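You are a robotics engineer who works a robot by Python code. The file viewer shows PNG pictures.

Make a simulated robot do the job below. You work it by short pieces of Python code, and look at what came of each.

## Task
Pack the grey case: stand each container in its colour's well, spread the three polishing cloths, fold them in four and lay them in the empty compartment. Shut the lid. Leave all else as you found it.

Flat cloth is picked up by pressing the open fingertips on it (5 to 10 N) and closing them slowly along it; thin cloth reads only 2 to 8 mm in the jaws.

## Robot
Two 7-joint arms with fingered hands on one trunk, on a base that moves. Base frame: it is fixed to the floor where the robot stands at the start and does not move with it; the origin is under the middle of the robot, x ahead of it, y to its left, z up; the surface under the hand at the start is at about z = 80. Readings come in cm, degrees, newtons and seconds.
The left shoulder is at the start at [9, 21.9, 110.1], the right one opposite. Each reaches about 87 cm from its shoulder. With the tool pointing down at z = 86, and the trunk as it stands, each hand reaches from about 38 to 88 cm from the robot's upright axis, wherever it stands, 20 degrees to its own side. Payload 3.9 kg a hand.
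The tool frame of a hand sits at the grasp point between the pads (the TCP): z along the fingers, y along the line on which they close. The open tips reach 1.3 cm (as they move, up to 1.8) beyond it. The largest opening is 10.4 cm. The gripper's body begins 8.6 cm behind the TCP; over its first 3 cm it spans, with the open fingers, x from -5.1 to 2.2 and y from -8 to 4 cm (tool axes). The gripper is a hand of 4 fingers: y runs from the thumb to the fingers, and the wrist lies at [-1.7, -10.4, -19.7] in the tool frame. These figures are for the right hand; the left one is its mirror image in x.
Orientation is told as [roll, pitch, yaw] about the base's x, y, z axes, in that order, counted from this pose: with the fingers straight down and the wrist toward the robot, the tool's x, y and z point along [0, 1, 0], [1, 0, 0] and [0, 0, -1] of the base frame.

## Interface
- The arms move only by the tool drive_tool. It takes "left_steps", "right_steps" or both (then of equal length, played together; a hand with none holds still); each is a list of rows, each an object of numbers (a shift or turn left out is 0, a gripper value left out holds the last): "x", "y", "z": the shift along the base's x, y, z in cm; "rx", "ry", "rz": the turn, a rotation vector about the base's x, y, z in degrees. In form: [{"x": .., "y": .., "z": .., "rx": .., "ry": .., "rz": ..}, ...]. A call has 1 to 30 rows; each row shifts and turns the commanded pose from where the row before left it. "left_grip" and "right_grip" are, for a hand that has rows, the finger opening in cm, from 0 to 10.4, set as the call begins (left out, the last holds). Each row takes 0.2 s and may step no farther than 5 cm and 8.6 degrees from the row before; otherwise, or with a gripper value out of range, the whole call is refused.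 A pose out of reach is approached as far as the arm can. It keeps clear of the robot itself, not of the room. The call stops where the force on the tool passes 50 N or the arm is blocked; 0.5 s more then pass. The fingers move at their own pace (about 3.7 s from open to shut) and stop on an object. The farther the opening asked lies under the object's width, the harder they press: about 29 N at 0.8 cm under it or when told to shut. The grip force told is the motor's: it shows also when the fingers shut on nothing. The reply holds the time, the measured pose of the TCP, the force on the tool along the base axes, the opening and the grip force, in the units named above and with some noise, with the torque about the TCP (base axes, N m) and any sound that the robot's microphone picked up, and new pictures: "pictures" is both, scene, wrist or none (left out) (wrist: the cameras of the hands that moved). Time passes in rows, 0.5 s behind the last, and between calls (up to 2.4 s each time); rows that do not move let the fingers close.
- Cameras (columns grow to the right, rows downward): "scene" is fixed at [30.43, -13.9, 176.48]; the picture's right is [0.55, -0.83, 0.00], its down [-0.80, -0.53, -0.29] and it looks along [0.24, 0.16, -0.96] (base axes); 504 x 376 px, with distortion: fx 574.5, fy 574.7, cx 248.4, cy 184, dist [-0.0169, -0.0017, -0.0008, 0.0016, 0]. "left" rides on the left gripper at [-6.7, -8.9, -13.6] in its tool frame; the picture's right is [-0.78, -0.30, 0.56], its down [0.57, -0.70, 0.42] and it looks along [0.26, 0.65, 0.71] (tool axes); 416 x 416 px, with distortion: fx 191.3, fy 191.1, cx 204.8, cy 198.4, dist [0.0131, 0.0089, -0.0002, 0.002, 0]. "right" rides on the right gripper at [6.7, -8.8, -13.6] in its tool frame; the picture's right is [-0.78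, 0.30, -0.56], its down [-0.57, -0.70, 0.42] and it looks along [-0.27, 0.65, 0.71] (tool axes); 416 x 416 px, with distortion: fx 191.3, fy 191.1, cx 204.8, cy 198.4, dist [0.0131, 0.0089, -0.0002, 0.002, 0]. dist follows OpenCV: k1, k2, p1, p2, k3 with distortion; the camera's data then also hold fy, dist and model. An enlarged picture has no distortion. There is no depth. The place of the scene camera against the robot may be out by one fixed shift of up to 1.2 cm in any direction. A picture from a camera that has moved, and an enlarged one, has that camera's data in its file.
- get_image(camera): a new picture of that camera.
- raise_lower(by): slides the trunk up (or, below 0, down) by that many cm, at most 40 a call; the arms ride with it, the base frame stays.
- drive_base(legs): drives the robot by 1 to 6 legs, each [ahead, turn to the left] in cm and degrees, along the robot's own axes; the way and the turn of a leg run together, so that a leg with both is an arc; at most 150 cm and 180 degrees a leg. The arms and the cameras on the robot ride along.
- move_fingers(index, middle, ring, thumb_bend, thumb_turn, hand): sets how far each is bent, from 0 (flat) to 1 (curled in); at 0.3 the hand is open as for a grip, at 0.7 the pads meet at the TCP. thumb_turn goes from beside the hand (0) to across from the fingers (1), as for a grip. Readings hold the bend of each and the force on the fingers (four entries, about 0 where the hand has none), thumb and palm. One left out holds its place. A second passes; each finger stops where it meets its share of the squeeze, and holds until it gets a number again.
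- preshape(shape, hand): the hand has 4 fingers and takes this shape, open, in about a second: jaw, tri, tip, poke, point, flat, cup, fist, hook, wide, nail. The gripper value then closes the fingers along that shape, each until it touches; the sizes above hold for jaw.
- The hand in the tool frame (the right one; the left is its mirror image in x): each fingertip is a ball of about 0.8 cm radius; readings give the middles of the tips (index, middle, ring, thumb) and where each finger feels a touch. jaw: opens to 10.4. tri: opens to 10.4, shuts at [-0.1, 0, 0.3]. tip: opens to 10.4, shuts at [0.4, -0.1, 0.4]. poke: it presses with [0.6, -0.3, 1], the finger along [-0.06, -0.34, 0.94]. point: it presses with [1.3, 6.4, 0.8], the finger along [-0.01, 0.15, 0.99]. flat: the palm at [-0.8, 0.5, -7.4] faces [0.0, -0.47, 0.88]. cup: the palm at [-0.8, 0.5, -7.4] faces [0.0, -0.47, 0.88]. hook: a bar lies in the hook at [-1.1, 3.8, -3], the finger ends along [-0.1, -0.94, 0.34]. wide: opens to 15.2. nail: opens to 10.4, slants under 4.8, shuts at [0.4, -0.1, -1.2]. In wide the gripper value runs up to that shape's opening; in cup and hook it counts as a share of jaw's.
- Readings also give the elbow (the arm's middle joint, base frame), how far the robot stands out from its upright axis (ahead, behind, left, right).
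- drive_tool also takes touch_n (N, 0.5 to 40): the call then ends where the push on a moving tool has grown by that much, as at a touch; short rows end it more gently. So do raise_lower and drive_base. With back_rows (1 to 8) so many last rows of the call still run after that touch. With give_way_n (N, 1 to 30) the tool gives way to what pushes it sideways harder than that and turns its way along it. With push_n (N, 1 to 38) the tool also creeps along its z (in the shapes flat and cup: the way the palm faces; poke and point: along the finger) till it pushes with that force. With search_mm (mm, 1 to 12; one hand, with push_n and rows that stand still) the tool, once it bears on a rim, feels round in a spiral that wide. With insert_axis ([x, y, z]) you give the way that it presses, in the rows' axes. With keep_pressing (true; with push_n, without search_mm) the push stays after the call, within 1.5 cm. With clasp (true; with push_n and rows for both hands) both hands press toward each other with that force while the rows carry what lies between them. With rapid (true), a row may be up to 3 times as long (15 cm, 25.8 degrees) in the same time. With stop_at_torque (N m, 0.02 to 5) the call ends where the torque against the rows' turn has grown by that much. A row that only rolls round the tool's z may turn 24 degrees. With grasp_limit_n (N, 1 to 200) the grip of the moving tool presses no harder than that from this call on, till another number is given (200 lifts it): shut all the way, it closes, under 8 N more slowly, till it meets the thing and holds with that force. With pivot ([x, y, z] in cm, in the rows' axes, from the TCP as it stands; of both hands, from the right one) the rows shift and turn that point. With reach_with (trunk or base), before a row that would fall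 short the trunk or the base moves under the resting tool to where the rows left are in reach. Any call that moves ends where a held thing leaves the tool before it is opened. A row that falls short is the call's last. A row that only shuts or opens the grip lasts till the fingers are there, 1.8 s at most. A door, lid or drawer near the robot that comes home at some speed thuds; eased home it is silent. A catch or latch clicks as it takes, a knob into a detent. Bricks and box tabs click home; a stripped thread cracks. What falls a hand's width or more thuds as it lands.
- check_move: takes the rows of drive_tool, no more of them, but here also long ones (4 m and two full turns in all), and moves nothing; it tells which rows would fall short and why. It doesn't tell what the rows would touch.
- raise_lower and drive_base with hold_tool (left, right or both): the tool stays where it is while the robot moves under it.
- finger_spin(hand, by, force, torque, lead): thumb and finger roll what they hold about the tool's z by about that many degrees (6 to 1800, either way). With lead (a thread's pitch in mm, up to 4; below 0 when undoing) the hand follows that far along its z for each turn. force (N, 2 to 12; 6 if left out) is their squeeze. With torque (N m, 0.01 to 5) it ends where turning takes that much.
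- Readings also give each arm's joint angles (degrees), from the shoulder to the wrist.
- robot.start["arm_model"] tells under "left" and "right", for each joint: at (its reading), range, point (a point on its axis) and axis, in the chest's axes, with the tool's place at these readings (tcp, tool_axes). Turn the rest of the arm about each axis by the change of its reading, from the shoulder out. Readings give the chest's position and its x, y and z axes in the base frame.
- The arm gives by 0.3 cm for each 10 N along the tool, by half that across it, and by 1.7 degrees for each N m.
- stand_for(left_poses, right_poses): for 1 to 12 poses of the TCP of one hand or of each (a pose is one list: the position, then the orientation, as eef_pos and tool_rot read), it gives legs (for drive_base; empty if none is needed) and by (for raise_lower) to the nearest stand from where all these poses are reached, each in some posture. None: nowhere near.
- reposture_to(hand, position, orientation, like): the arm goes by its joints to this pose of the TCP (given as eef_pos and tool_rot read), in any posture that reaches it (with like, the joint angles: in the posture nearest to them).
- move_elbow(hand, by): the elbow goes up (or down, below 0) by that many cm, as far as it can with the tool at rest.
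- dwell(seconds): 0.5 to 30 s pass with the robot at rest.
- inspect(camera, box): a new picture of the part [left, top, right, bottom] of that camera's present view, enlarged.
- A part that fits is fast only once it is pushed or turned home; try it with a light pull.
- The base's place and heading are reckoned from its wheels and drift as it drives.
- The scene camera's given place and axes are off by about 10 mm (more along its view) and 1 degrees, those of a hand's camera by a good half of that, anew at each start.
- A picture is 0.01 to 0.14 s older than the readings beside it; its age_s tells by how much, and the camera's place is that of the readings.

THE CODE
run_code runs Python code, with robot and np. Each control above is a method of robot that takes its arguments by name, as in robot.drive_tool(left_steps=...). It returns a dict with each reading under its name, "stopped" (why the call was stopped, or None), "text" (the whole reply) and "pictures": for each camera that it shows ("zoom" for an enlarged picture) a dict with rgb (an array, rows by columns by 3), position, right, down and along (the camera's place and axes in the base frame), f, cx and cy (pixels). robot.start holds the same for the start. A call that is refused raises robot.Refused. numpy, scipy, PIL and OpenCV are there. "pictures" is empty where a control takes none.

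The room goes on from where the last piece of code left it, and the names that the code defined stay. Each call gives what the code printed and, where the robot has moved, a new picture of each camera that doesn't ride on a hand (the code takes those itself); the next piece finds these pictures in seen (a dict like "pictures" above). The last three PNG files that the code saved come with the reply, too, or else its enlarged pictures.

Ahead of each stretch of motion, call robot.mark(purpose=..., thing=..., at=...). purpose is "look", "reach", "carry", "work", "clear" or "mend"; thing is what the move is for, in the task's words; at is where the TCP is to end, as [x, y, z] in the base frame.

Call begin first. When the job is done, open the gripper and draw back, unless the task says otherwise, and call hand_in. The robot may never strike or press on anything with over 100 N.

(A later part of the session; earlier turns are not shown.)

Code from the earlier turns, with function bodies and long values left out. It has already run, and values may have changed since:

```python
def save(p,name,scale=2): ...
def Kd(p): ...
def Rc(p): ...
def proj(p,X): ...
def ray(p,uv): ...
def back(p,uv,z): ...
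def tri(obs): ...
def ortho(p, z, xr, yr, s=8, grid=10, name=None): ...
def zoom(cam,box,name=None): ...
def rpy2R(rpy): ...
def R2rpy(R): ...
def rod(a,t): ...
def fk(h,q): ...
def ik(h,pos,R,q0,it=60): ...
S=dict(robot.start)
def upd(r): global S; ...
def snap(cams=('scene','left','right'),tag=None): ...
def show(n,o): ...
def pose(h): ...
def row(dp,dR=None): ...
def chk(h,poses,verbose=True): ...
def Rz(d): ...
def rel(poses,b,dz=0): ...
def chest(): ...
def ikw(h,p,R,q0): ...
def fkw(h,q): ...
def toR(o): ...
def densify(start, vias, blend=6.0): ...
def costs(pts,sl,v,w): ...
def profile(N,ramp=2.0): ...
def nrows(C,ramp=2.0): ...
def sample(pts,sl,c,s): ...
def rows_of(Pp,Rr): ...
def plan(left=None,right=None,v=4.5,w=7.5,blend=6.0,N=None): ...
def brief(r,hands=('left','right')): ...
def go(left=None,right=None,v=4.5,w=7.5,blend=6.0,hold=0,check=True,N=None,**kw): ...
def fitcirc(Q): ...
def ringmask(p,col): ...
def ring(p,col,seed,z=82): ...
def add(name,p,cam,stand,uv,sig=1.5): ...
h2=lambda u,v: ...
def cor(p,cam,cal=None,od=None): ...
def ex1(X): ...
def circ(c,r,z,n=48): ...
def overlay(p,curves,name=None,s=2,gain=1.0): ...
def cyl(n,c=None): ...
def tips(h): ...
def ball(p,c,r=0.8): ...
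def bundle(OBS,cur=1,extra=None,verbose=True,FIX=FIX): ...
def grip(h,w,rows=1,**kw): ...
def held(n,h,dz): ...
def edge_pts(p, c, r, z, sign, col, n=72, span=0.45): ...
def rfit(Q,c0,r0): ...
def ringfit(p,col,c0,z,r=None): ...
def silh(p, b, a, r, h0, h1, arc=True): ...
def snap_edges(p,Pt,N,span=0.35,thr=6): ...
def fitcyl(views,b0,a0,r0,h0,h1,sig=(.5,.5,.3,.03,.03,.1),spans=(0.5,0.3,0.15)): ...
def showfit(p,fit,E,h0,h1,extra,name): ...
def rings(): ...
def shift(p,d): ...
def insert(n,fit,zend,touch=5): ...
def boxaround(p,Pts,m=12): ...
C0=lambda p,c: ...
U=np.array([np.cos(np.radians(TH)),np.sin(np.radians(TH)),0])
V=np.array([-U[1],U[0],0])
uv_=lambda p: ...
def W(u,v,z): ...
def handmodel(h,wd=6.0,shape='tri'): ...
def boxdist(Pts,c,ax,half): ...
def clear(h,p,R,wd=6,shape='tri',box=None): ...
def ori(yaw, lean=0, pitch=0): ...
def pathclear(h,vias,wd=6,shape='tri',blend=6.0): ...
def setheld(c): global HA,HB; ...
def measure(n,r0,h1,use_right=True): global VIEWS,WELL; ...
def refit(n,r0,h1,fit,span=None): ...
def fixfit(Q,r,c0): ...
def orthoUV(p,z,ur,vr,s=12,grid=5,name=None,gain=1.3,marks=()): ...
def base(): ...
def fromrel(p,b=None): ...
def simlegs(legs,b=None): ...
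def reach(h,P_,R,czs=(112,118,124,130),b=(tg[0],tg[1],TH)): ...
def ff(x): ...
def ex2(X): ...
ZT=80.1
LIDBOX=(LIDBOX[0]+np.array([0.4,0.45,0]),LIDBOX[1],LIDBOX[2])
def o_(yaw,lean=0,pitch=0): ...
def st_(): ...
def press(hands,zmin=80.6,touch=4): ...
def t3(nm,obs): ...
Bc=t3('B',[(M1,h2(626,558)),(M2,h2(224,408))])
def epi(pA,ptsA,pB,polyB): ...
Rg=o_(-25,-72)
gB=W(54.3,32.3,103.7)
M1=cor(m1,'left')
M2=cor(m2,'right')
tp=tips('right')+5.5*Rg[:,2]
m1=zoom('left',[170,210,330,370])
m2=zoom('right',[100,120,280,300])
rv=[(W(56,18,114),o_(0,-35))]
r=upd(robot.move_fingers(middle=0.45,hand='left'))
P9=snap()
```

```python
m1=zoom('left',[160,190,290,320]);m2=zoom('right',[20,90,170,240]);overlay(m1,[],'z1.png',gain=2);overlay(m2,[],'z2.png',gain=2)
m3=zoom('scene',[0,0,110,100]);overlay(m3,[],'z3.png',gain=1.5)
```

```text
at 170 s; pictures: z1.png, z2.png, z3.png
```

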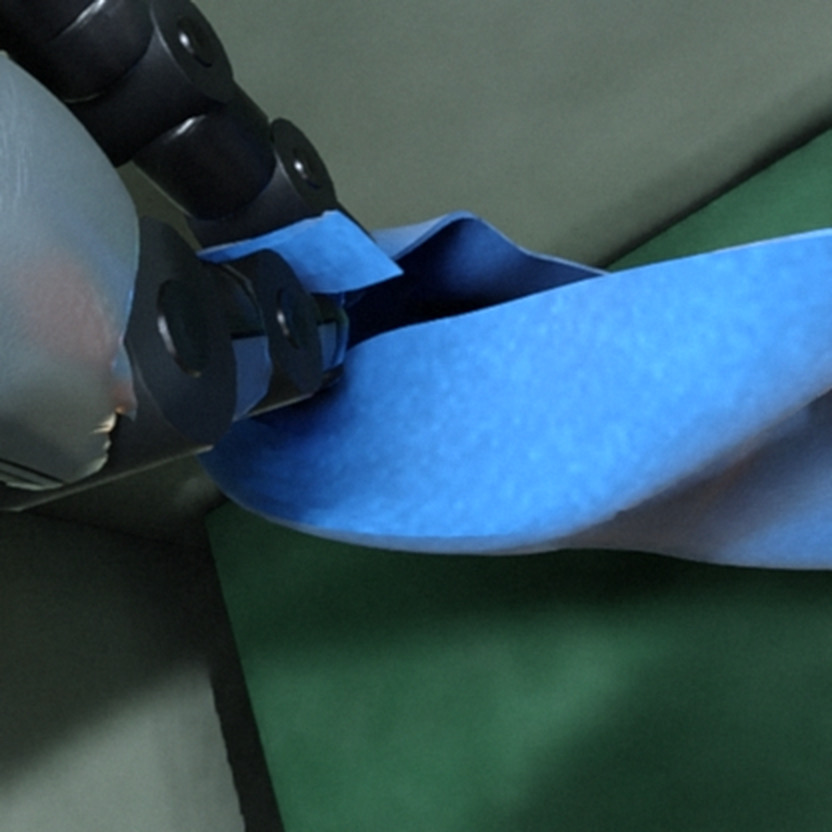

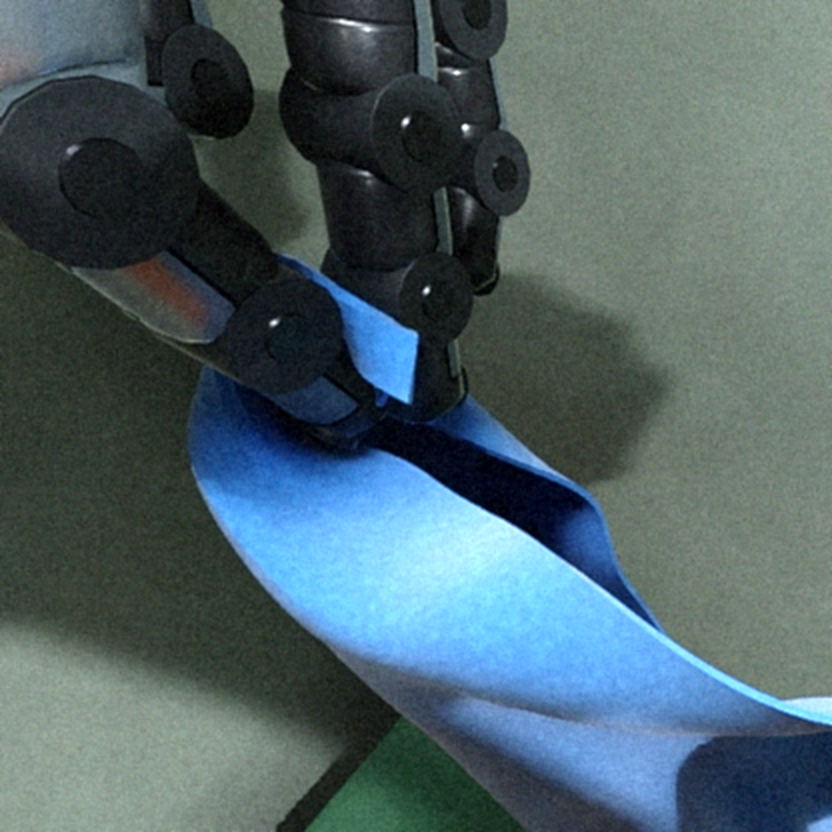

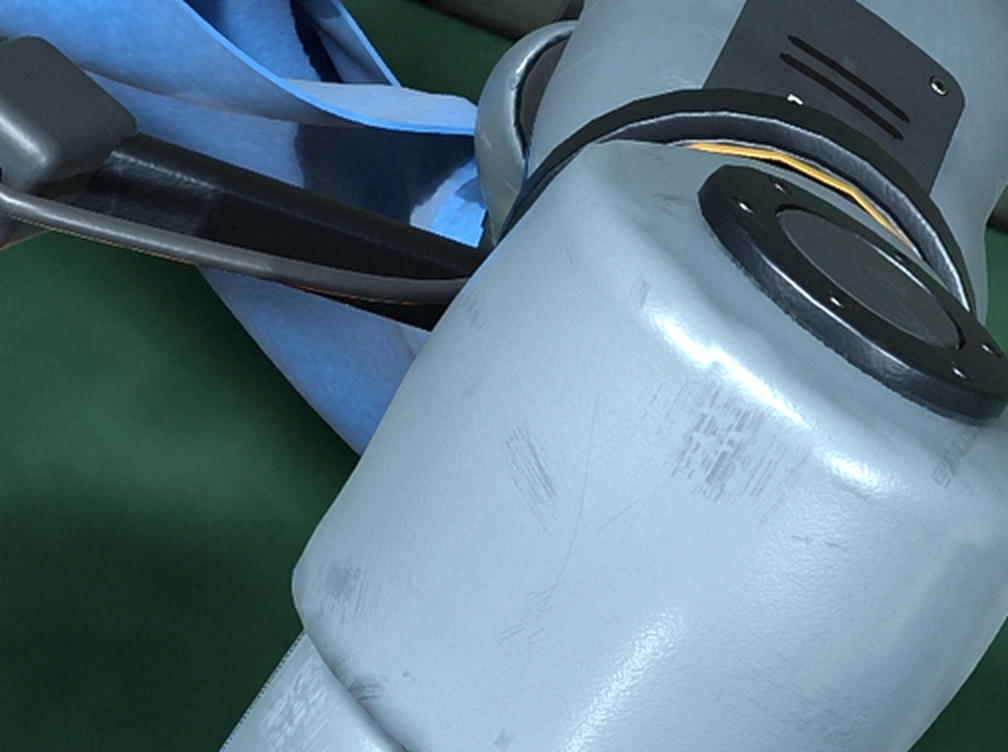

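```python
lv=[(W(61,33,111),o_(0,55))];rv=[(W(61,14,111),o_(10,0))]
q,e,pts=ikw('left',*lv[0],S['left_joint angles']);print(np.round(q),e,uv_(pts[3]),uv_(pts[5]))
q,e,pts=ikw('left',W(49.5,33,82.5),o_(0,55),q);print(np.round(q),e,uv_(pts[3]),uv_(pts[5]))
q,e,pts=ikw('right',*rv[0],S['right_joint angles']);print(np.round(q),e,uv_(pts[3]),uv_(pts[5]))
q,e,pts=ikw('right',W(49.5,13,82.5),o_(10,0),q);print(np.round(q),e,uv_(pts[3]),uv_(pts[5]))
pathclear('right',rv,1,'jaw')
robot.mark(purpose='work',thing='blue polishing cloth',at=lv[0][0].tolist())
go(left=lv,right=rv,v=2.5,w=6,hold=2);st_()
P9=snap();overlay(P9['left'],[],'left.png',gain=1.6);overlay(P9['right'],[],'right.png',gain=1.6)
```

```text
[ 48.  21.  -3.  78.  73. -79.  24.] 0.02650245469534268 [ 18.81  41.2  108.3 ] [ 50.53  50.06 120.91]
[ 18.  16.  -4.  78.  76. -67.  -5.] 0.0013508532600887007 [ 6.62 37.38 97.92] [39.05 50.06 92.4 ]
[  56.   42.  -41.  110.   38. -100.   66.] 0.024078662962360633 [ 41.68 -19.49 115.02] [ 50.98  10.51 130.66]
[ 29.  40. -65. 112.   5. -80.  85.] 0.0002621953590000679 [ 32.79 -24.59 103.77] [ 39.5    9.53 102.16]
lid clearance (np.float64(13.66), [-3.4, 1.3, 0.4], [56.6, 25.1, 111.5])
t 172.6 stopped: None
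  left [54.28, 42.62, 111.06] [-55.6, -0.1, 9.9] F [1.8, -12.7, 0.2] w 0.0 g 0.0 ff [0.0, 0.0, 0.1, 0.0, 0.0, 0.0] q [48, 20, -2, 79, 73, -79, 24]
  right [57.27, 24.89, 111.03] [-0.1, -0.4, 20.7] F [-2.5, 12.0, -1.0] w 0.0 g 29.2 ff [0.0, 0.1, 0.0, 0.1, 0.0, 0.1] q [57, 42, -41, 110, 38, -100, 66]
  > left joints allow a turn about the tool's z of: [50.0, -100.0]
  > right joints allow a turn about the tool's z of: [130.0, -160.0]
  > stops so far: 1
L [ 60.97  32.33 111.06] elbow [ 18.91  40.8  107.97] | R [ 60.77  14.35 111.03] elbow [ 41.77 -19.2  114.89] chest 123.5
at 173 s; pictures: scene, left.png, right.png
```

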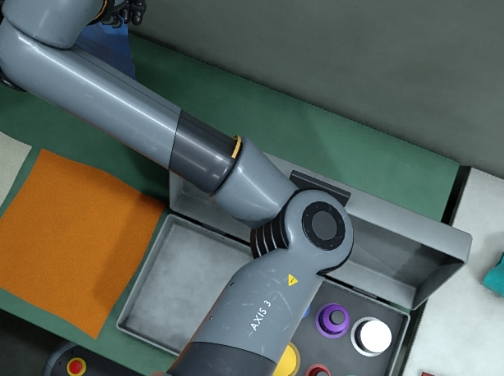

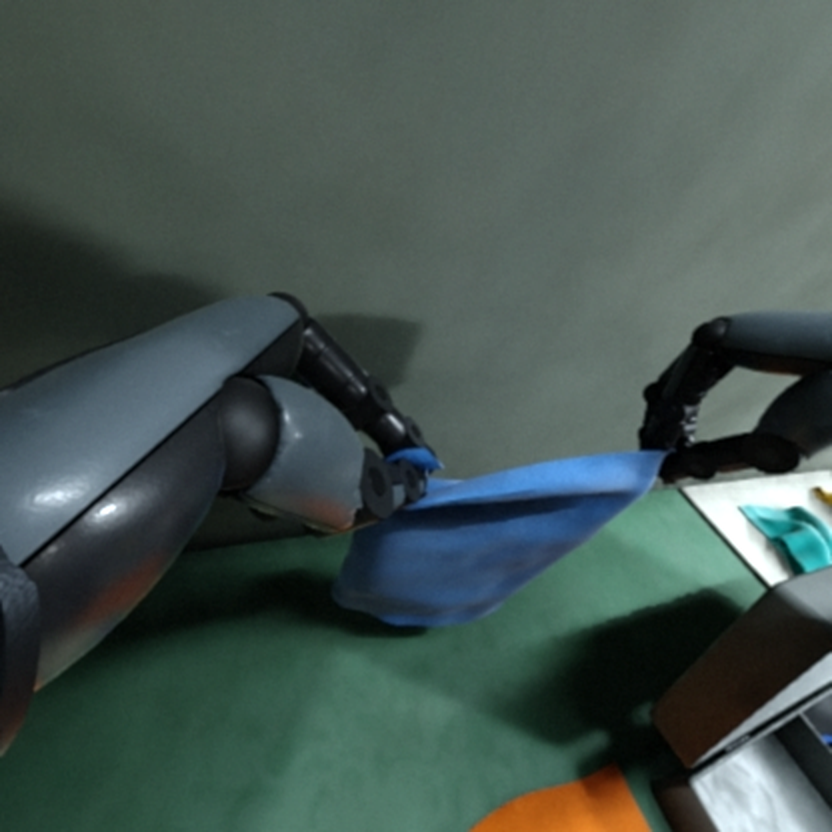

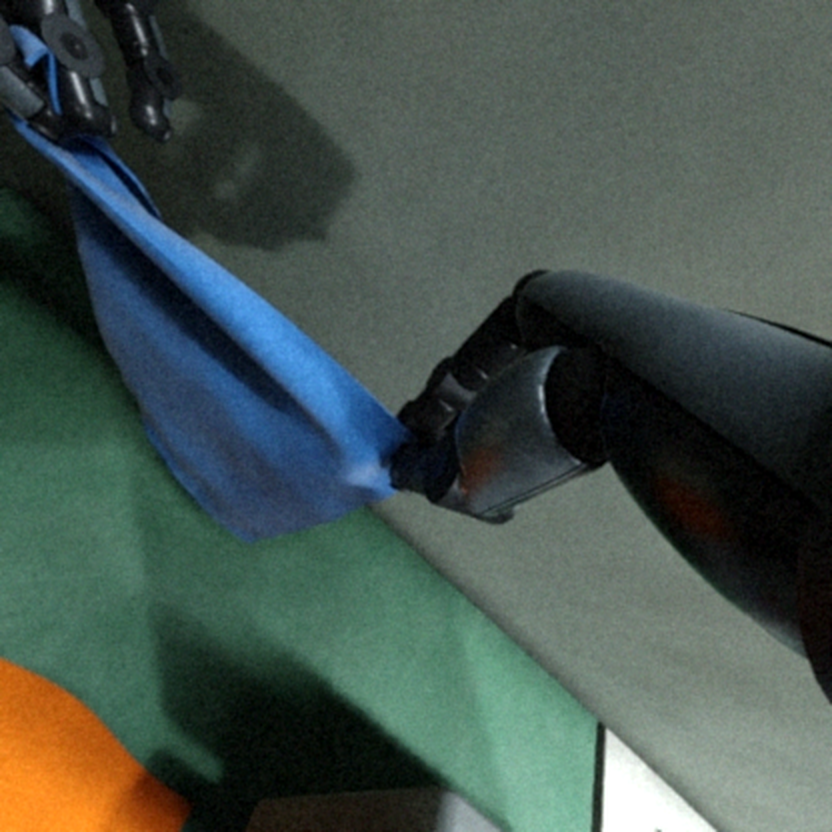

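```python
r=upd(robot.drive_tool(left_steps=[row(-0.6*V)]*2+[{'x':0.0}],right_steps=[row(0.35*V)]*2+[{'x':0.0}]));brief(r);st_()
m1=zoom('left',[150,170,350,370]);m2=zoom('right',[0,0,290,290]);overlay(m1,[],'z1.png',gain=1.8);overlay(m2,[],'z2.png',gain=1.8)
m3=zoom('scene',[40,0,180,105]);overlay(m3,[],'z3.png',gain=1.5)
```

```text
t 175.6 stopped: None
  left [54.37, 42.04, 111.07] [-55.3, 0.1, 10.1] F [-0.2, -1.7, -0.7] w 0.0 g 0.0 ff [0.0, 0.0, 0.0, 0.1, 0.0, 0.1] q [47, 20, -3, 80, 72, -79, 25]
  right [57.39, 25.26, 110.99] [-0.3, -0.3, 20.4] F [-0.1, 1.3, 0.3] w 0.0 g 29.1 ff [0.0, 0.0, 0.1, 0.0, 0.0, 0.0] q [57, 41, -42, 109, 38, -100, 66]
  > left joints allow a turn about the tool's z of: [50.0, -100.0]
  > right joints allow a turn about the tool's z of: [120.0, -150.0]
  > stops so far: 1
L [ 60.96  31.75 111.07] elbow [ 18.89  40.6  107.79] | R [ 60.96  14.7  110.99] elbow [ 41.85 -18.82 115.01] chest 123.5
at 176 s; pictures: scene, z1.png, z2.png, z3.png
```

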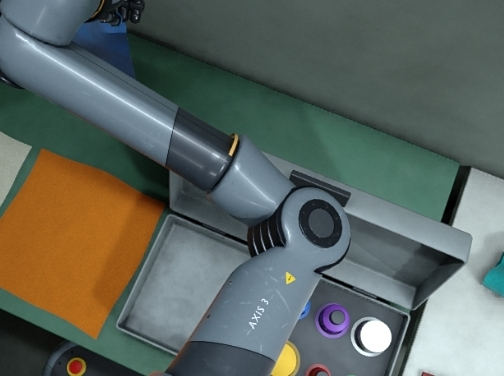

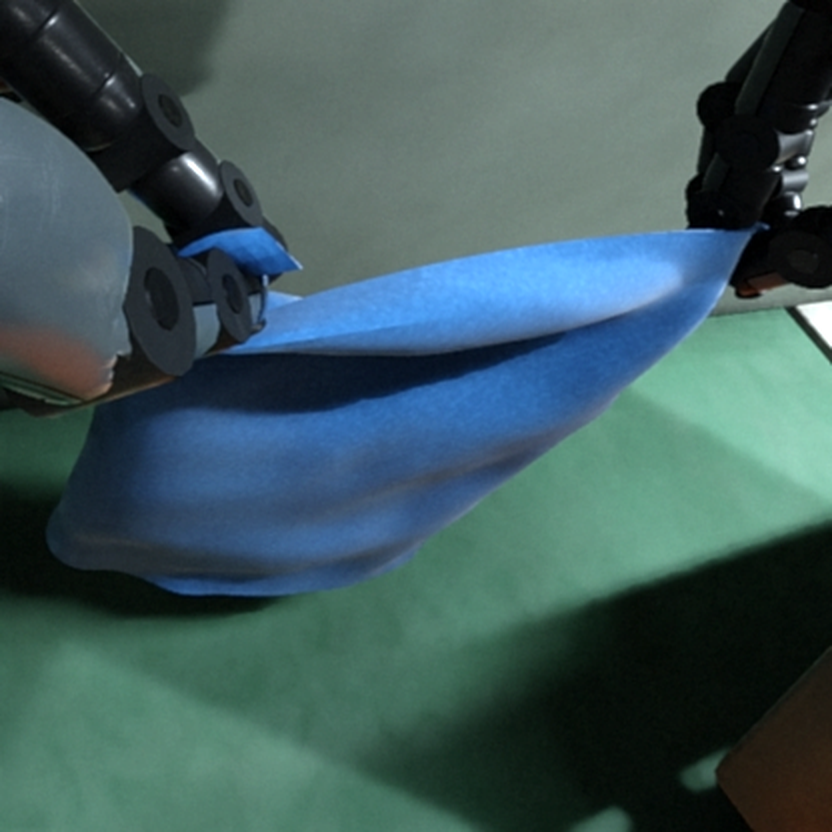

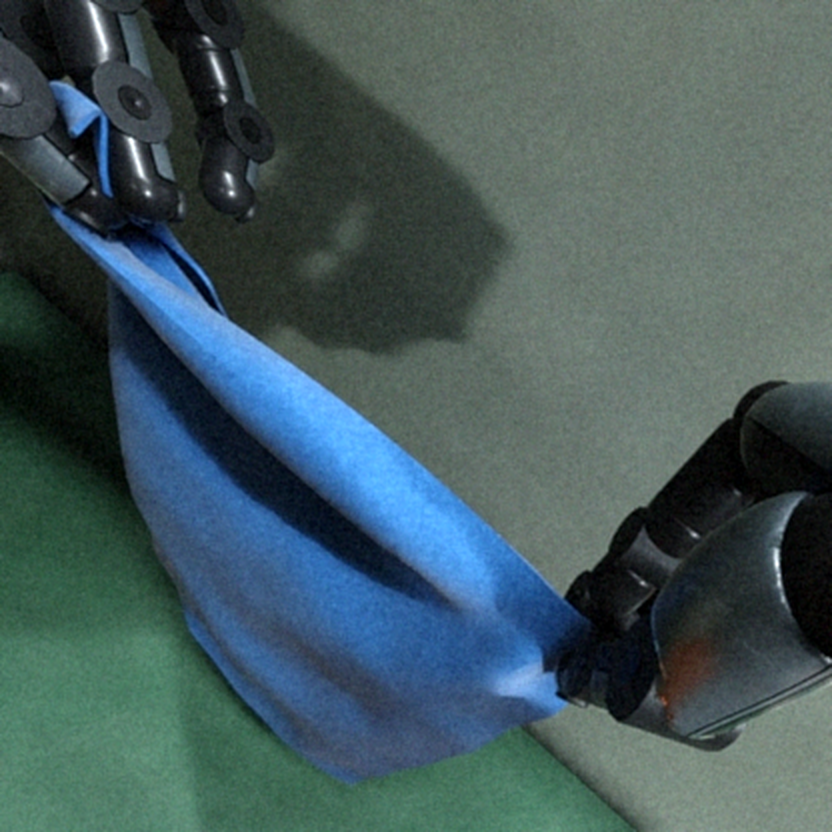

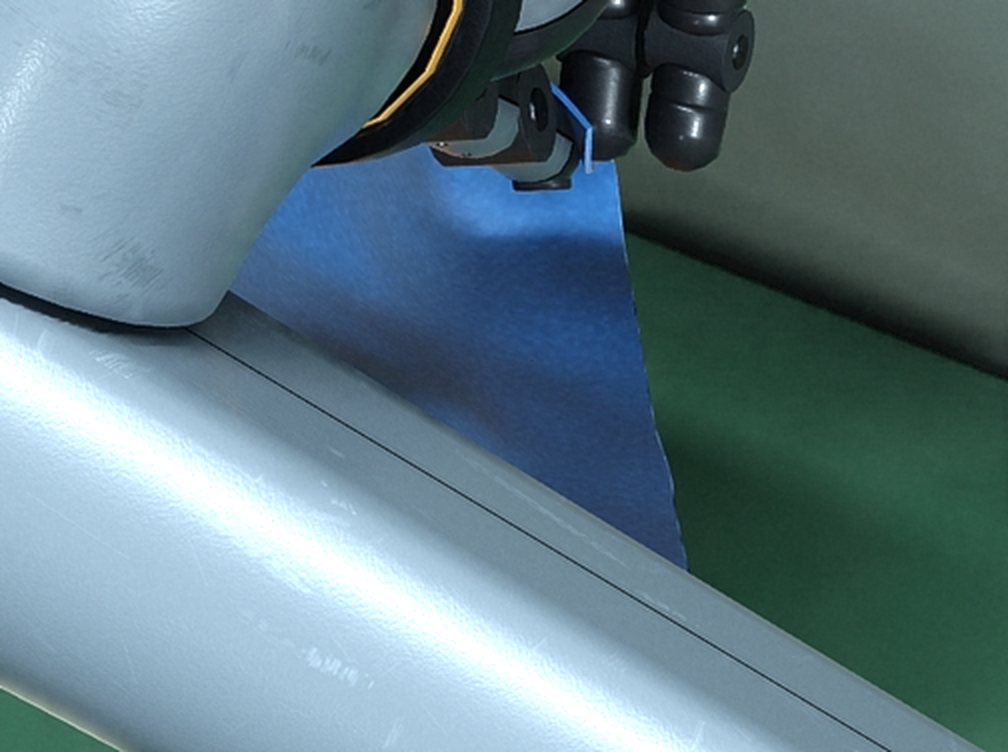

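```python
def armcheck(h,vias,wd=1,shape='jaw',blend=6.0,verbose=True):
    pts,sl=densify(pose(h),vias,blend);Rs=sl(pts[:,3].clip(0,pts[-1,3])).as_matrix();q=np.array(S[h+'_joint angles'],float)
    A=handmodel(h,wd,shape);best={k:(99,None) for k in('lid_hand','lid_arm','back','side_hand','side_elbow','case','table')};emax=0
    CASE=(W(34.2,-19.1,83),np.array([U,V,[0,0,1]]),np.array([9.8,20.5,3]))
    for i in range(0,len(pts),4):
        q,e,J=ikw(h,pts[i,:3],Rs[i],q);emax=max(emax,e)
        Pw=A[:,:3]@Rs[i].T+pts[i,:3];F=np.linspace(J[3],J[5],10);rad=np.linspace(6,4.5,10)
        vals=dict(lid_hand=(boxdist(Pw,*LIDBOX)-A[:,3]).min(),lid_arm=(boxdist(F,*LIDBOX)-rad).min(),back=(73.8-Pw@U-A[:,3]).min(),side_hand=(59-Pw@V-A[:,3]).min(),side_elbow=57.5-J[3]@V-6,
                  case=min((boxdist(Pw,*CASE)-A[:,3]).min(),(boxdist(F,*CASE)-rad).min()),table=(Pw[:,2]-A[:,3]-ZT).min())
        for k,v in vals.items():
            if v<best[k][0]: best[k]=(round(float(v),1),uv_(pts[i,:3]).round().tolist())
    if verbose: print(h,{k:v for k,v in best.items() if v[0]<8},'ikerr',round(emax,2),'q',np.round(q).astype(int).tolist(),'elbow',uv_(J[3]).round())
    return best
lv=[(W(69.8,31.5,108),o_(0,50,20),2),(W(69.8,31.5,103),o_(0,50,20),2),(W(58,31.5,92.5),o_(0,48,15),5),(W(49.8,31.5,84),o_(0,45,10))]
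rv=[(W(69.8,14.8,108),o_(0,10,25),2),(W(69.8,14.8,103),o_(0,10,25),2),(W(58,14.8,92.5),o_(0,12,25),5),(W(49.8,14.8,83),o_(0,12,25))]
armcheck('left',lv,1,'tri');armcheck('right',rv);print(robot.check_move(**plan(lv,rv,v=2.5))['text'])
```

```text
left {'back': (-0.0, [70.0, 32.0, 105.0]), 'side_hand': (4.1, [61.0, 32.0, 111.0]), 'table': (2.8, [50.0, 32.0, 85.0])} ikerr 0.03 q [12, 15, -6, 90, 68, -60, -8] elbow [ 4. 36. 97.]
right {'lid_arm': (2.8, [64.0, 15.0, 98.0]), 'back': (0.9, [70.0, 15.0, 105.0]), 'table': (1.9, [50.0, 15.0, 84.0])} ikerr 0.03 q [39, 28, -83, 97, -15, -102, 103] elbow [ 35. -17. 103.]
every row is in reach
left fingertips at the last pose, as now bent (base frame): [[43.9, 39.2, 84.2], [47.4, 41.1, 83.6], [41.4, 46.3, 86.2], [43.1, 39.8, 83.6]]
right fingertips at the last pose, as now bent (base frame): [[46.7, 24.0, 82.7], [46.8, 22.3, 82.9], [46.7, 20.5, 83.6], [45.9, 23.1, 82.7]]
at 176 s; pictures: scene
```

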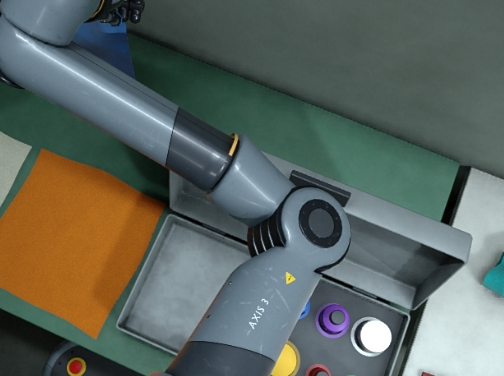

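```python
for ln,pt,pe in [(12,20,10),(12,10,0),(20,10,0),(5,10,0),(20,0,0)]:
    rv=[(W(68,15.3,108),o_(0,ln,pt),2),(W(68,15.3,103),o_(0,ln,pt),2),(W(57.5,15.3,93),o_(0,ln,pe),5),(W(49.3,15.3,83),o_(0,ln,pe))]
    print(ln,pt,pe,end=' ');armcheck('right',rv)
lv=[(W(68,32,108),o_(0,50,25),2),(W(68,32,103),o_(0,50,25),2),(W(57.5,32,93),o_(0,48,15),5),(W(49.3,32,84),o_(0,45,10))]
armcheck('left',lv,4.3,'tri');
```

```text
12 20 10 right {'lid_arm': (3.4, [58.0, 15.0, 94.0]), 'back': (2.3, [68.0, 15.0, 106.0]), 'table': (2.2, [50.0, 15.0, 84.0])} ikerr 0.02 q [40, 29, -77, 101, 1, -100, 96] elbow [ 36. -17. 104.]
12 10 0 right {'lid_arm': (2.7, [58.0, 15.0, 93.0]), 'back': (1.7, [68.0, 15.0, 106.0]), 'table': (2.2, [50.0, 15.0, 84.0])} ikerr 0.03 q [41, 29, -72, 101, 11, -99, 91] elbow [ 36. -17. 105.]
20 10 0 right {'lid_arm': (2.9, [57.0, 15.0, 92.0]), 'back': (1.7, [68.0, 15.0, 105.0]), 'table': (2.0, [50.0, 15.0, 84.0])} ikerr 0.02 q [45, 26, -74, 96, 14, -105, 89] elbow [ 37. -14. 105.]
5 10 0 right {'lid_arm': (2.7, [58.0, 15.0, 93.0]), 'back': (1.8, [68.0, 15.0, 104.0]), 'table': (2.3, [50.0, 15.0, 84.0])} ikerr 0.03 q [37, 32, -69, 105, 9, -94, 93] elbow [ 35. -19. 104.]
20 0 0 right {'lid_arm': (2.9, [57.0, 15.0, 92.0]), 'back': (1.2, [68.0, 15.0, 105.0]), 'table': (2.0, [50.0, 15.0, 84.0])} ikerr 0.02 q [45, 26, -75, 96, 15, -105, 89] elbow [ 37. -14. 106.]
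left {'back': (1.6, [68.0, 32.0, 105.0]), 'side_hand': (4.1, [61.0, 32.0, 111.0]), 'table': (2.9, [50.0, 32.0, 85.0])} ikerr 0.02 q [12, 15, -6, 91, 68, -61, -9] elbow [ 4. 36. 97.]
at 176 s; pictures: none, as the robot has not moved
```

```python
def plan(left=None,right=None,v=4.5,w=7.5,blend=6.0,N=None):
    D={}
    for h,vi in (('left',left),('right',right)):
        if vi:
            pts,sl=densify(pose(h),vi,blend);D[h]=[pts,sl,costs(pts,sl,v,w)]
    if len(D)==2 and len(left)==len(right):
        c=np.r_[0,np.cumsum(np.maximum(np.diff(D['left'][2]),np.diff(D['right'][2])))];D['left'][2]=c;D['right'][2]=c
    if N is None: N=max(nrows(d[2][-1]) for d in D.values())
    s=profile(N)
    return {h+'_steps':rows_of(*sample(*d,s)) for h,d in D.items()}
lv=[(W(68,31.8,109),o_(0,50,25),2),(W(68,31.8,102.5),o_(0,50,25),1.5),(W(57.5,31.8,92.5),o_(0,48,15),5),(W(49.5,31.8,83.5),o_(0,45,10))]
rv=[(W(68,15.2,109),o_(0,8,20),2),(W(68,15.2,102.5),o_(0,8,20),1.5),(W(57.5,15.2,92.5),o_(0,8,15),5),(W(49.5,15.2,82.8),o_(0,8,15))]
robot.mark(purpose='work',thing='blue polishing cloth',at=lv[-1][0].tolist())
go(left=lv,right=rv,v=1.8,w=5,hold=1);st_()
P9=snap();overlay(P9['left'],[],'left.png',gain=1.4);overlay(P9['right'],[],'right.png',gain=1.4)
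m3=zoom('scene',[0,0,220,200]);overlay(m3,[],'z3.png',gain=1.4)
```

```text
t 181.6 stopped: None
  left [43.0, 40.07, 83.44] [-45.0, -10.3, 10.2] F [-0.6, -1.0, -0.5] w 0.0 g 0.0 ff [0.0, 0.1, 0.0, 0.0, 0.1, 0.0] q [11, 15, -6, 90, 68, -60, -10]
  right [45.96, 23.73, 82.91] [-8.1, -14.9, 10.1] F [0.4, 0.8, 2.5] w 0.0 g 29.0 ff [0.1, 0.1, 0.0, 0.0, 0.1, 0.1] q [37, 30, -78, 101, -8, -98, 100]
  > left joints allow a turn about the tool's z of: [70.0, -130.0]
  > right joints allow a turn about the tool's z of: [50.0, -110.0]
  > stops so far: 1
L [49.42 31.82 83.44] elbow [ 3.57 35.73 96.5 ] | R [49.44 15.22 82.91] elbow [ 34.44 -18.08 103.2 ] chest 123.5
at 182 s; pictures: scene, left.png, right.png, z3.png
```

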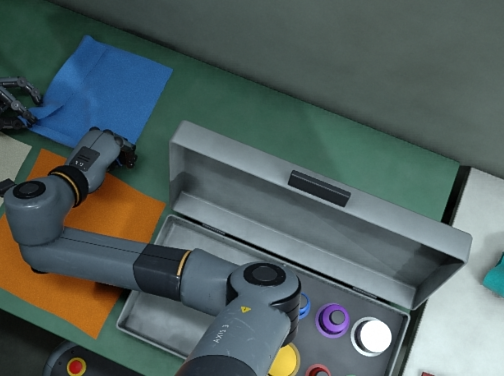

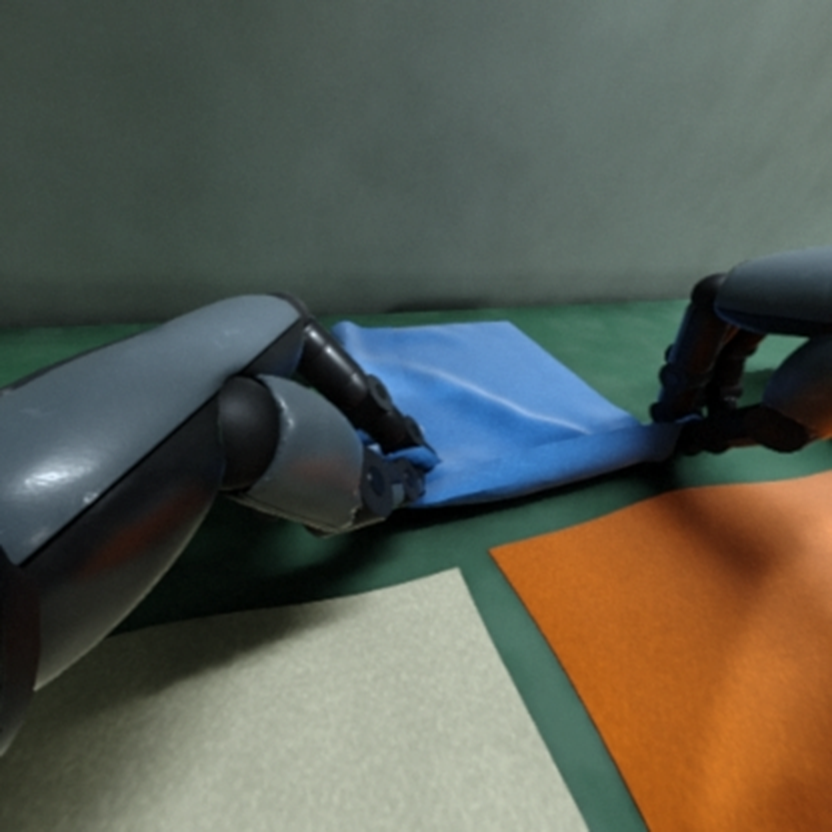

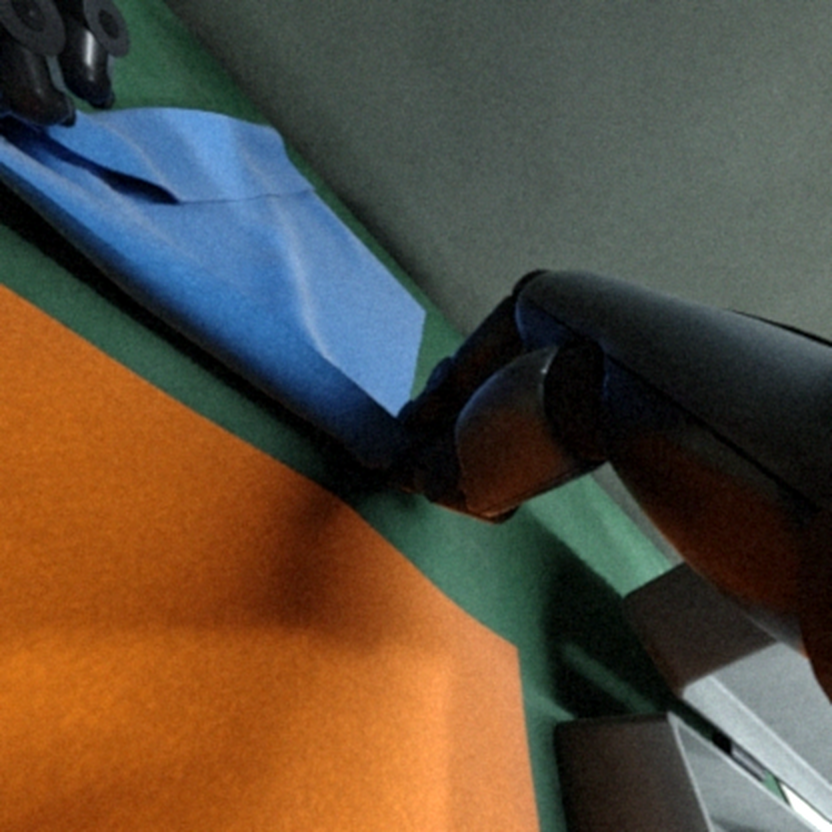

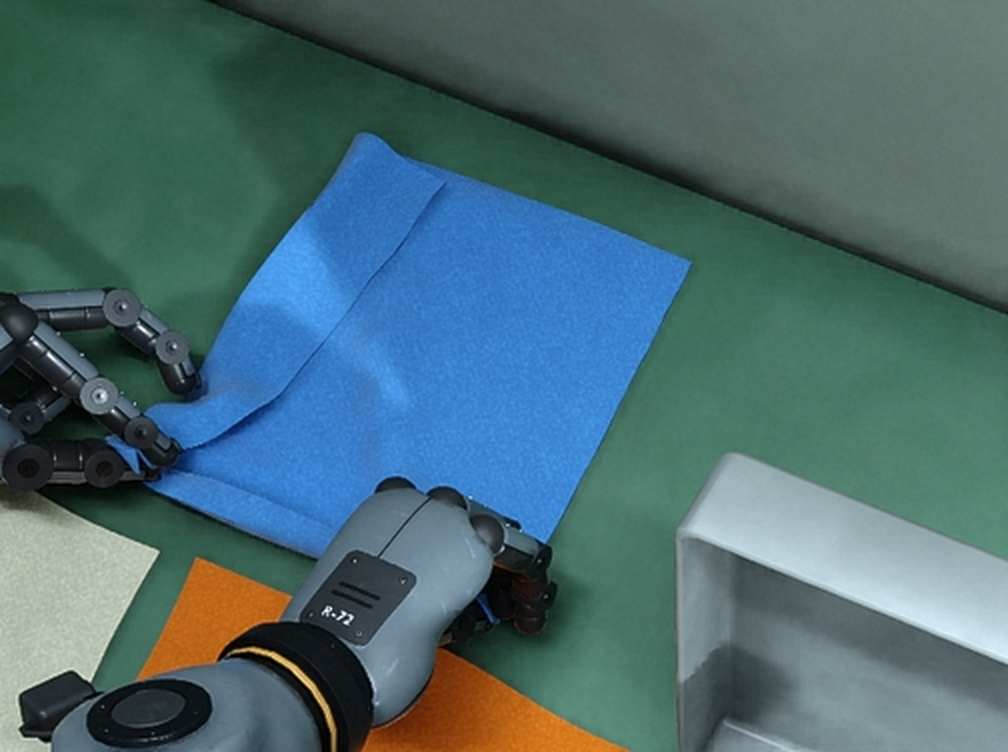

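```python
robot.mark(purpose='clear',thing='blue polishing cloth',at=W(52,36,92).tolist())
r=grip('left',3.5,rows=1)
p,R=pose('left')
lv=[(p+3*V+[0,0,3.5],R,2),(W(52,36,92),o_(0,10))]
go(left=lv,v=3);st_()
def look(box=(0,0,220,200),z=80.3,ur=(42,76),vr=(6,44),s=24,name='o1.png',cam='scene',gain=1.4,marks=()):
    p=cor(zoom(cam,box),cam);orthoUV(p,z,ur,vr,s=s,grid=2 if s>=24 else 5,name=name,gain=gain,marks=marks);return p
sv=look()
m1=zoom('left',[170,130,370,330]);overlay(m1,[],'z1.png',gain=1.6)
m2=zoom('right',[0,20,230,250]);overlay(m2,[],'z2.png',gain=1.6)
```

```text
t 182.7 stopped: None
  left [43.02, 40.1, 83.47] [-44.9, -10.3, 10.1] F [-0.5, 0.0, -0.5] w 3.76 g 0.1 ff [0.0, 0.1, 0.0, 0.0, 0.1, 0.0] q [11, 15, -6, 90, 68, -60, -10]
  > left joints allow a turn about the tool's z of: [70.0, -130.0]
  > stops so far: 1
t 185.3 stopped: None
  left [44.84, 44.65, 91.86] [-10.0, 0.3, 10.6] F [-0.7, -0.4, -0.2] w 3.65 g 0.1 ff [0.1, 0.0, 0.0, 0.0, 0.1, 0.0] q [23, 24, -20, 102, 33, -75, 16]
  > left joints allow a turn about the tool's z of: [120.0, -110.0]
  > stops so far: 1
L [52.04 36.   91.86] elbow [  8.41  40.45 100.09] | R [49.43 15.19 82.91] elbow [ 34.42 -18.19 103.2 ] chest 123.5
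at 185 s; pictures: scene, o1.png, z1.png, z2.png
```

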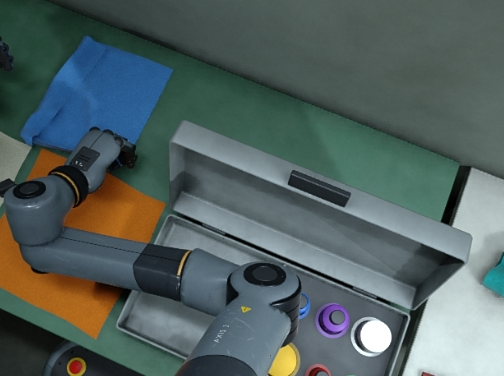

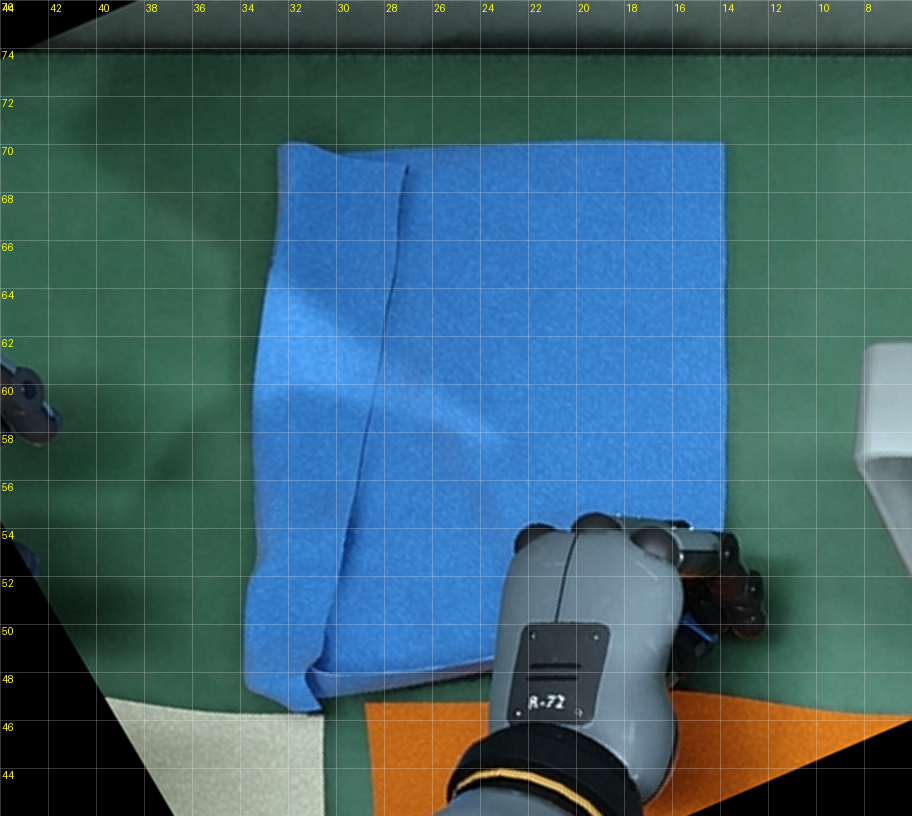

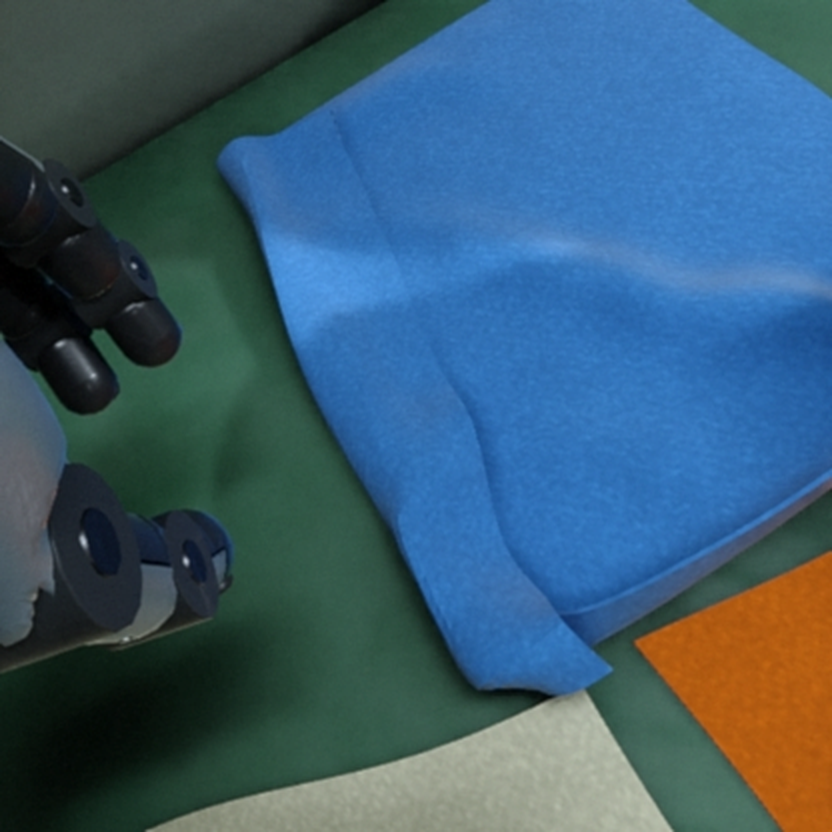

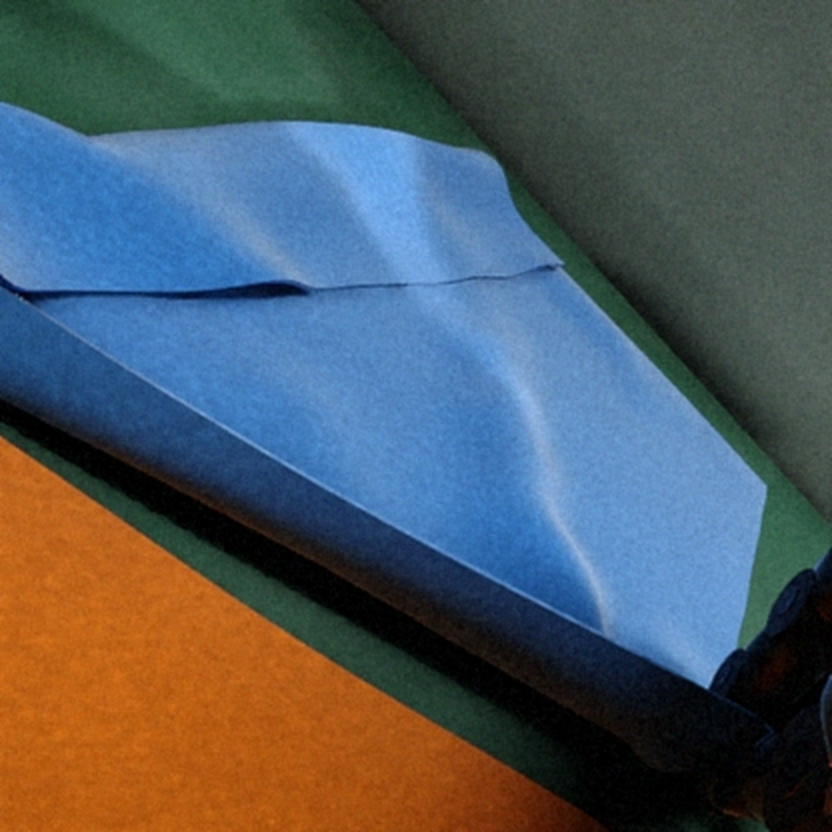

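```python
M1=cor(m1,'left');M2=cor(m2,'right')
def osv(u,v,z=80.3,p=None): return proj(sv if p is None else p,W(u,v,z))[0]
t3('A',[(M1,h2(613,670)),(sv,osv(46.35,30.55))])
t3('C',[(M1,h2(331,112)),(sv,osv(69.2,27.0)),(M2,h2(565,266))])
t3('D',[(sv,osv(70.1,13.8)),(M2,h2(767,487))])
t3('cross',[(M1,h2(558,615)),(sv,osv(48.1,31.1)),(M2,h2(20,293))])
t3('or_fl',[(M1,h2(635,643)),(sv,osv(46.8,28.8))])
print('edge');_=epi(M1,[(530,580),(503,540),(487,480),(475,420),(440,360),(405,290)],M2,[(20,293),(150,292),(260,285),(310,290),(450,280),(565,266)])
```

```text
A [45.93 29.39 82.59] [0.02 0.02]
C [68.87 26.73 80.9 ] [0.24 0.08 0.26]
D [70.24 13.96 80.1 ] [0.09 0.09]
cross [47.59 29.8  82.38] [0.07 0.22 0.19]
or_fl [46.55 28.41 81.12] [0.09 0.09]
edge
    (530, 580) [48.67 29.86 81.75] 0.01
    (503, 540) [49.98 29.89 81.36] 0.01
    (487, 480) [51.61 29.39 81.58] 0.01
    (475, 420) [53.31 28.74 81.8 ] 0.0
    (440, 360) [55.81 28.58 81.41] 0.01
    (405, 290) [58.96 28.2  81.18] 0.01
at 185 s; pictures: none, as the robot has not moved
```

```python
Rs_=o_(-12)
robot.mark(purpose='work',thing='blue polishing cloth',at=W(59.5,35,81.6).tolist())
lv=[(W(59.5,29.4,87),Rs_,3),(W(59.5,29.4,83.2),Rs_)]
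go(left=lv,v=3,left_grip=8.6,hold=2);st_()
print([uv_(t).tolist() for t in tips('left')])
m1=zoom('left',[150,140,370,360]);M1=cor(m1,'left');overlay(M1,[circ(t,0.8,80.6) for t in tips('left')[[0,1,3]]],'z1.png',gain=1.6)
sv=look(marks=tips('left')[[0,1,3]])
```

```text
t 187.2 stopped: None
  left [53.46, 39.43, 83.19] [0.2, -0.1, -2.0] F [-0.4, 0.0, -0.3] w 8.47 g 0.1 ff [0.1, 0.0, 0.0, 0.1, 0.0, 0.0] q [35, 15, -35, 76, 27, -58, 7]
  > left joints allow a turn about the tool's z of: [60.0, -40.0]
  > stops so far: 1
L [59.6  29.34 83.19] elbow [ 14.79  36.54 101.7 ] | R [49.43 15.19 82.91] elbow [ 34.42 -18.19 103.2 ] chest 123.5
[[64.37, 27.14, 82.7], [64.8, 29.34, 82.88], [59.51, 32.41, 88.59], [54.54, 30.45, 82.94]]
at 187 s; pictures: scene, z1.png, o1.png
```

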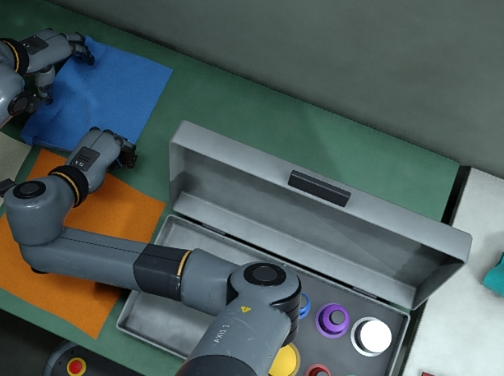

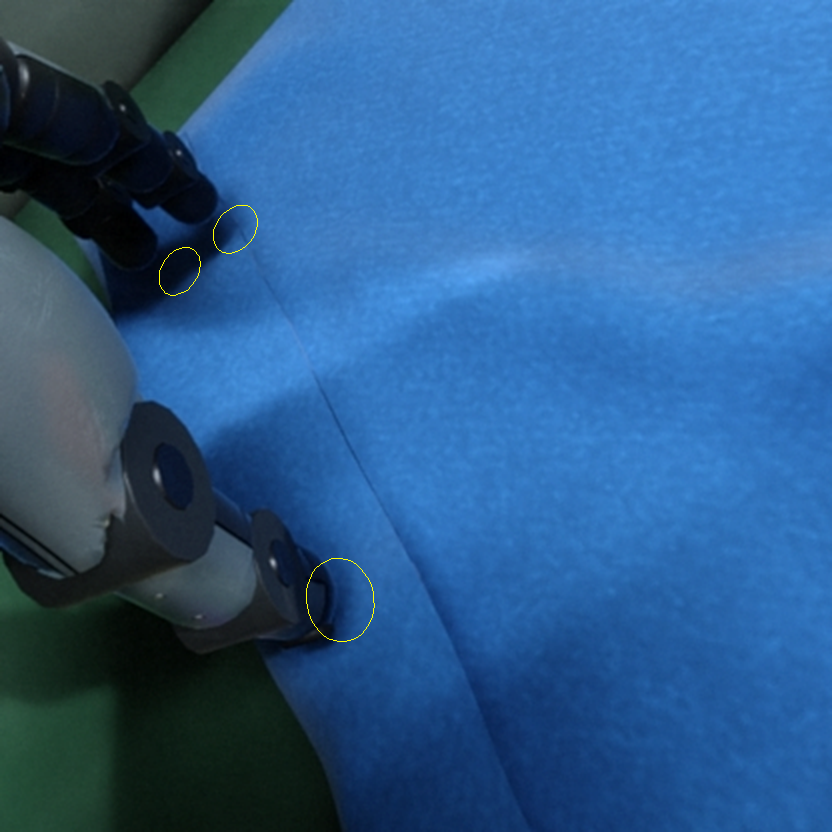

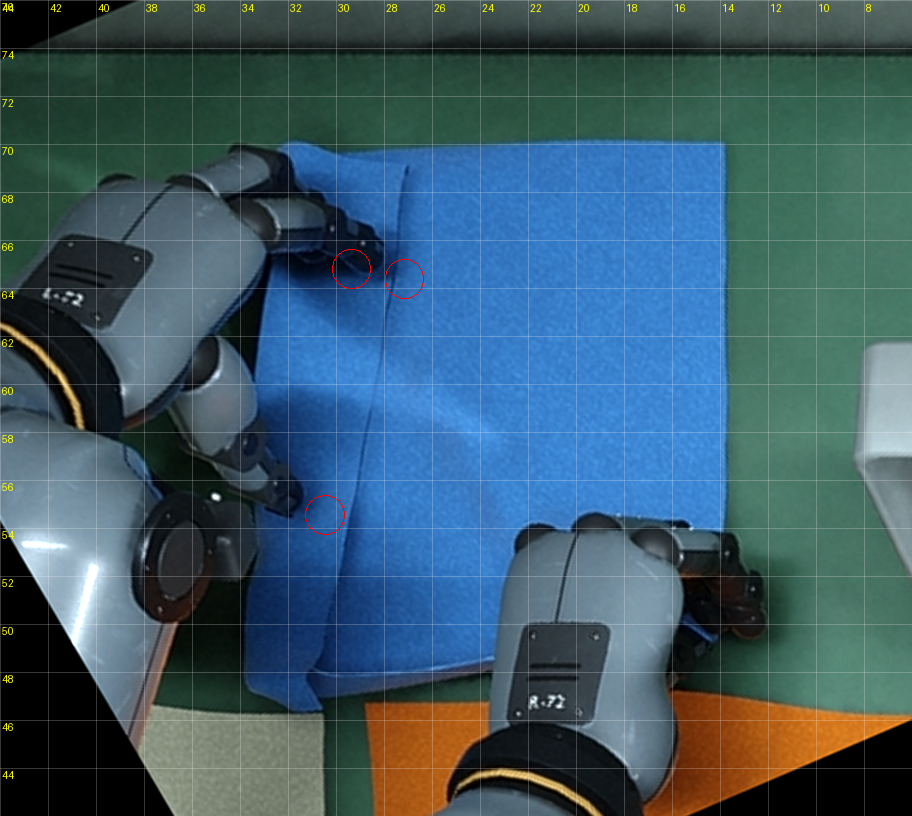

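```python
p,R=pose('left');dRm=Rz(8)
rows=[row([0,0,-0.3]+0.1*V,Rz(4)),row([0,0,-0.3]+0.1*V,Rz(4))]+[{'z':-0.3}]*5
r=upd(robot.drive_tool(left_steps=rows,touch_n=2));brief(r,['left'])
r=upd(robot.drive_tool(left_steps=[row(0.5*V)]*8,push_n=2));brief(r)
m1=zoom('left',[150,140,370,360]);overlay(m1,[],'z1.png',gain=1.6)
sv=look()
```

```text
t 189.2 stopped: stopped in row 7 (left hand): the force on the tool changed by as much as was asked; the commanded pose now lies on the row's line, as far along as the tool got
  left [53.38, 39.59, 81.76] [0.0, -0.2, 5.8] F [-0.5, -0.1, 0.7] w 8.47 g 0.0 ff [0.0, 0.0, 0.0, 0.1, 0.0, 0.1] q [33, 12, -35, 74, 19, -57, 16]
  > left joints allow a turn about the tool's z of: [60.0, -10.0]
  > stops so far: 1
  > stopped in row 7 (left hand): the force on the tool changed by as much as was asked; the commanded pose now lies on the row's line, as far along as the tool got
t 191.1 stopped: None
  left [52.64, 43.48, 81.69] [0.0, -0.3, 5.7] F [-0.8, -1.9, 2.6] w 8.44 g 0.0 ff [0.0, 0.1, 0.1, 0.0, 0.1, 0.1] q [33, 15, -33, 73, 24, -56, 12]
  right [45.95, 23.7, 82.93] [-8.1, -14.9, 10.1] F [0.6, 0.6, -0.2] w 0.0 g 29.3 ff [0.0, 0.1, 0.0, 0.0, 0.0, 0.0] q [37, 30, -78, 101, -8, -98, 100]
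  > left joints allow a turn about the tool's z of: [60.0, -30.0]
  > stops so far: 1
at 191 s; pictures: scene, z1.png, o1.png
```

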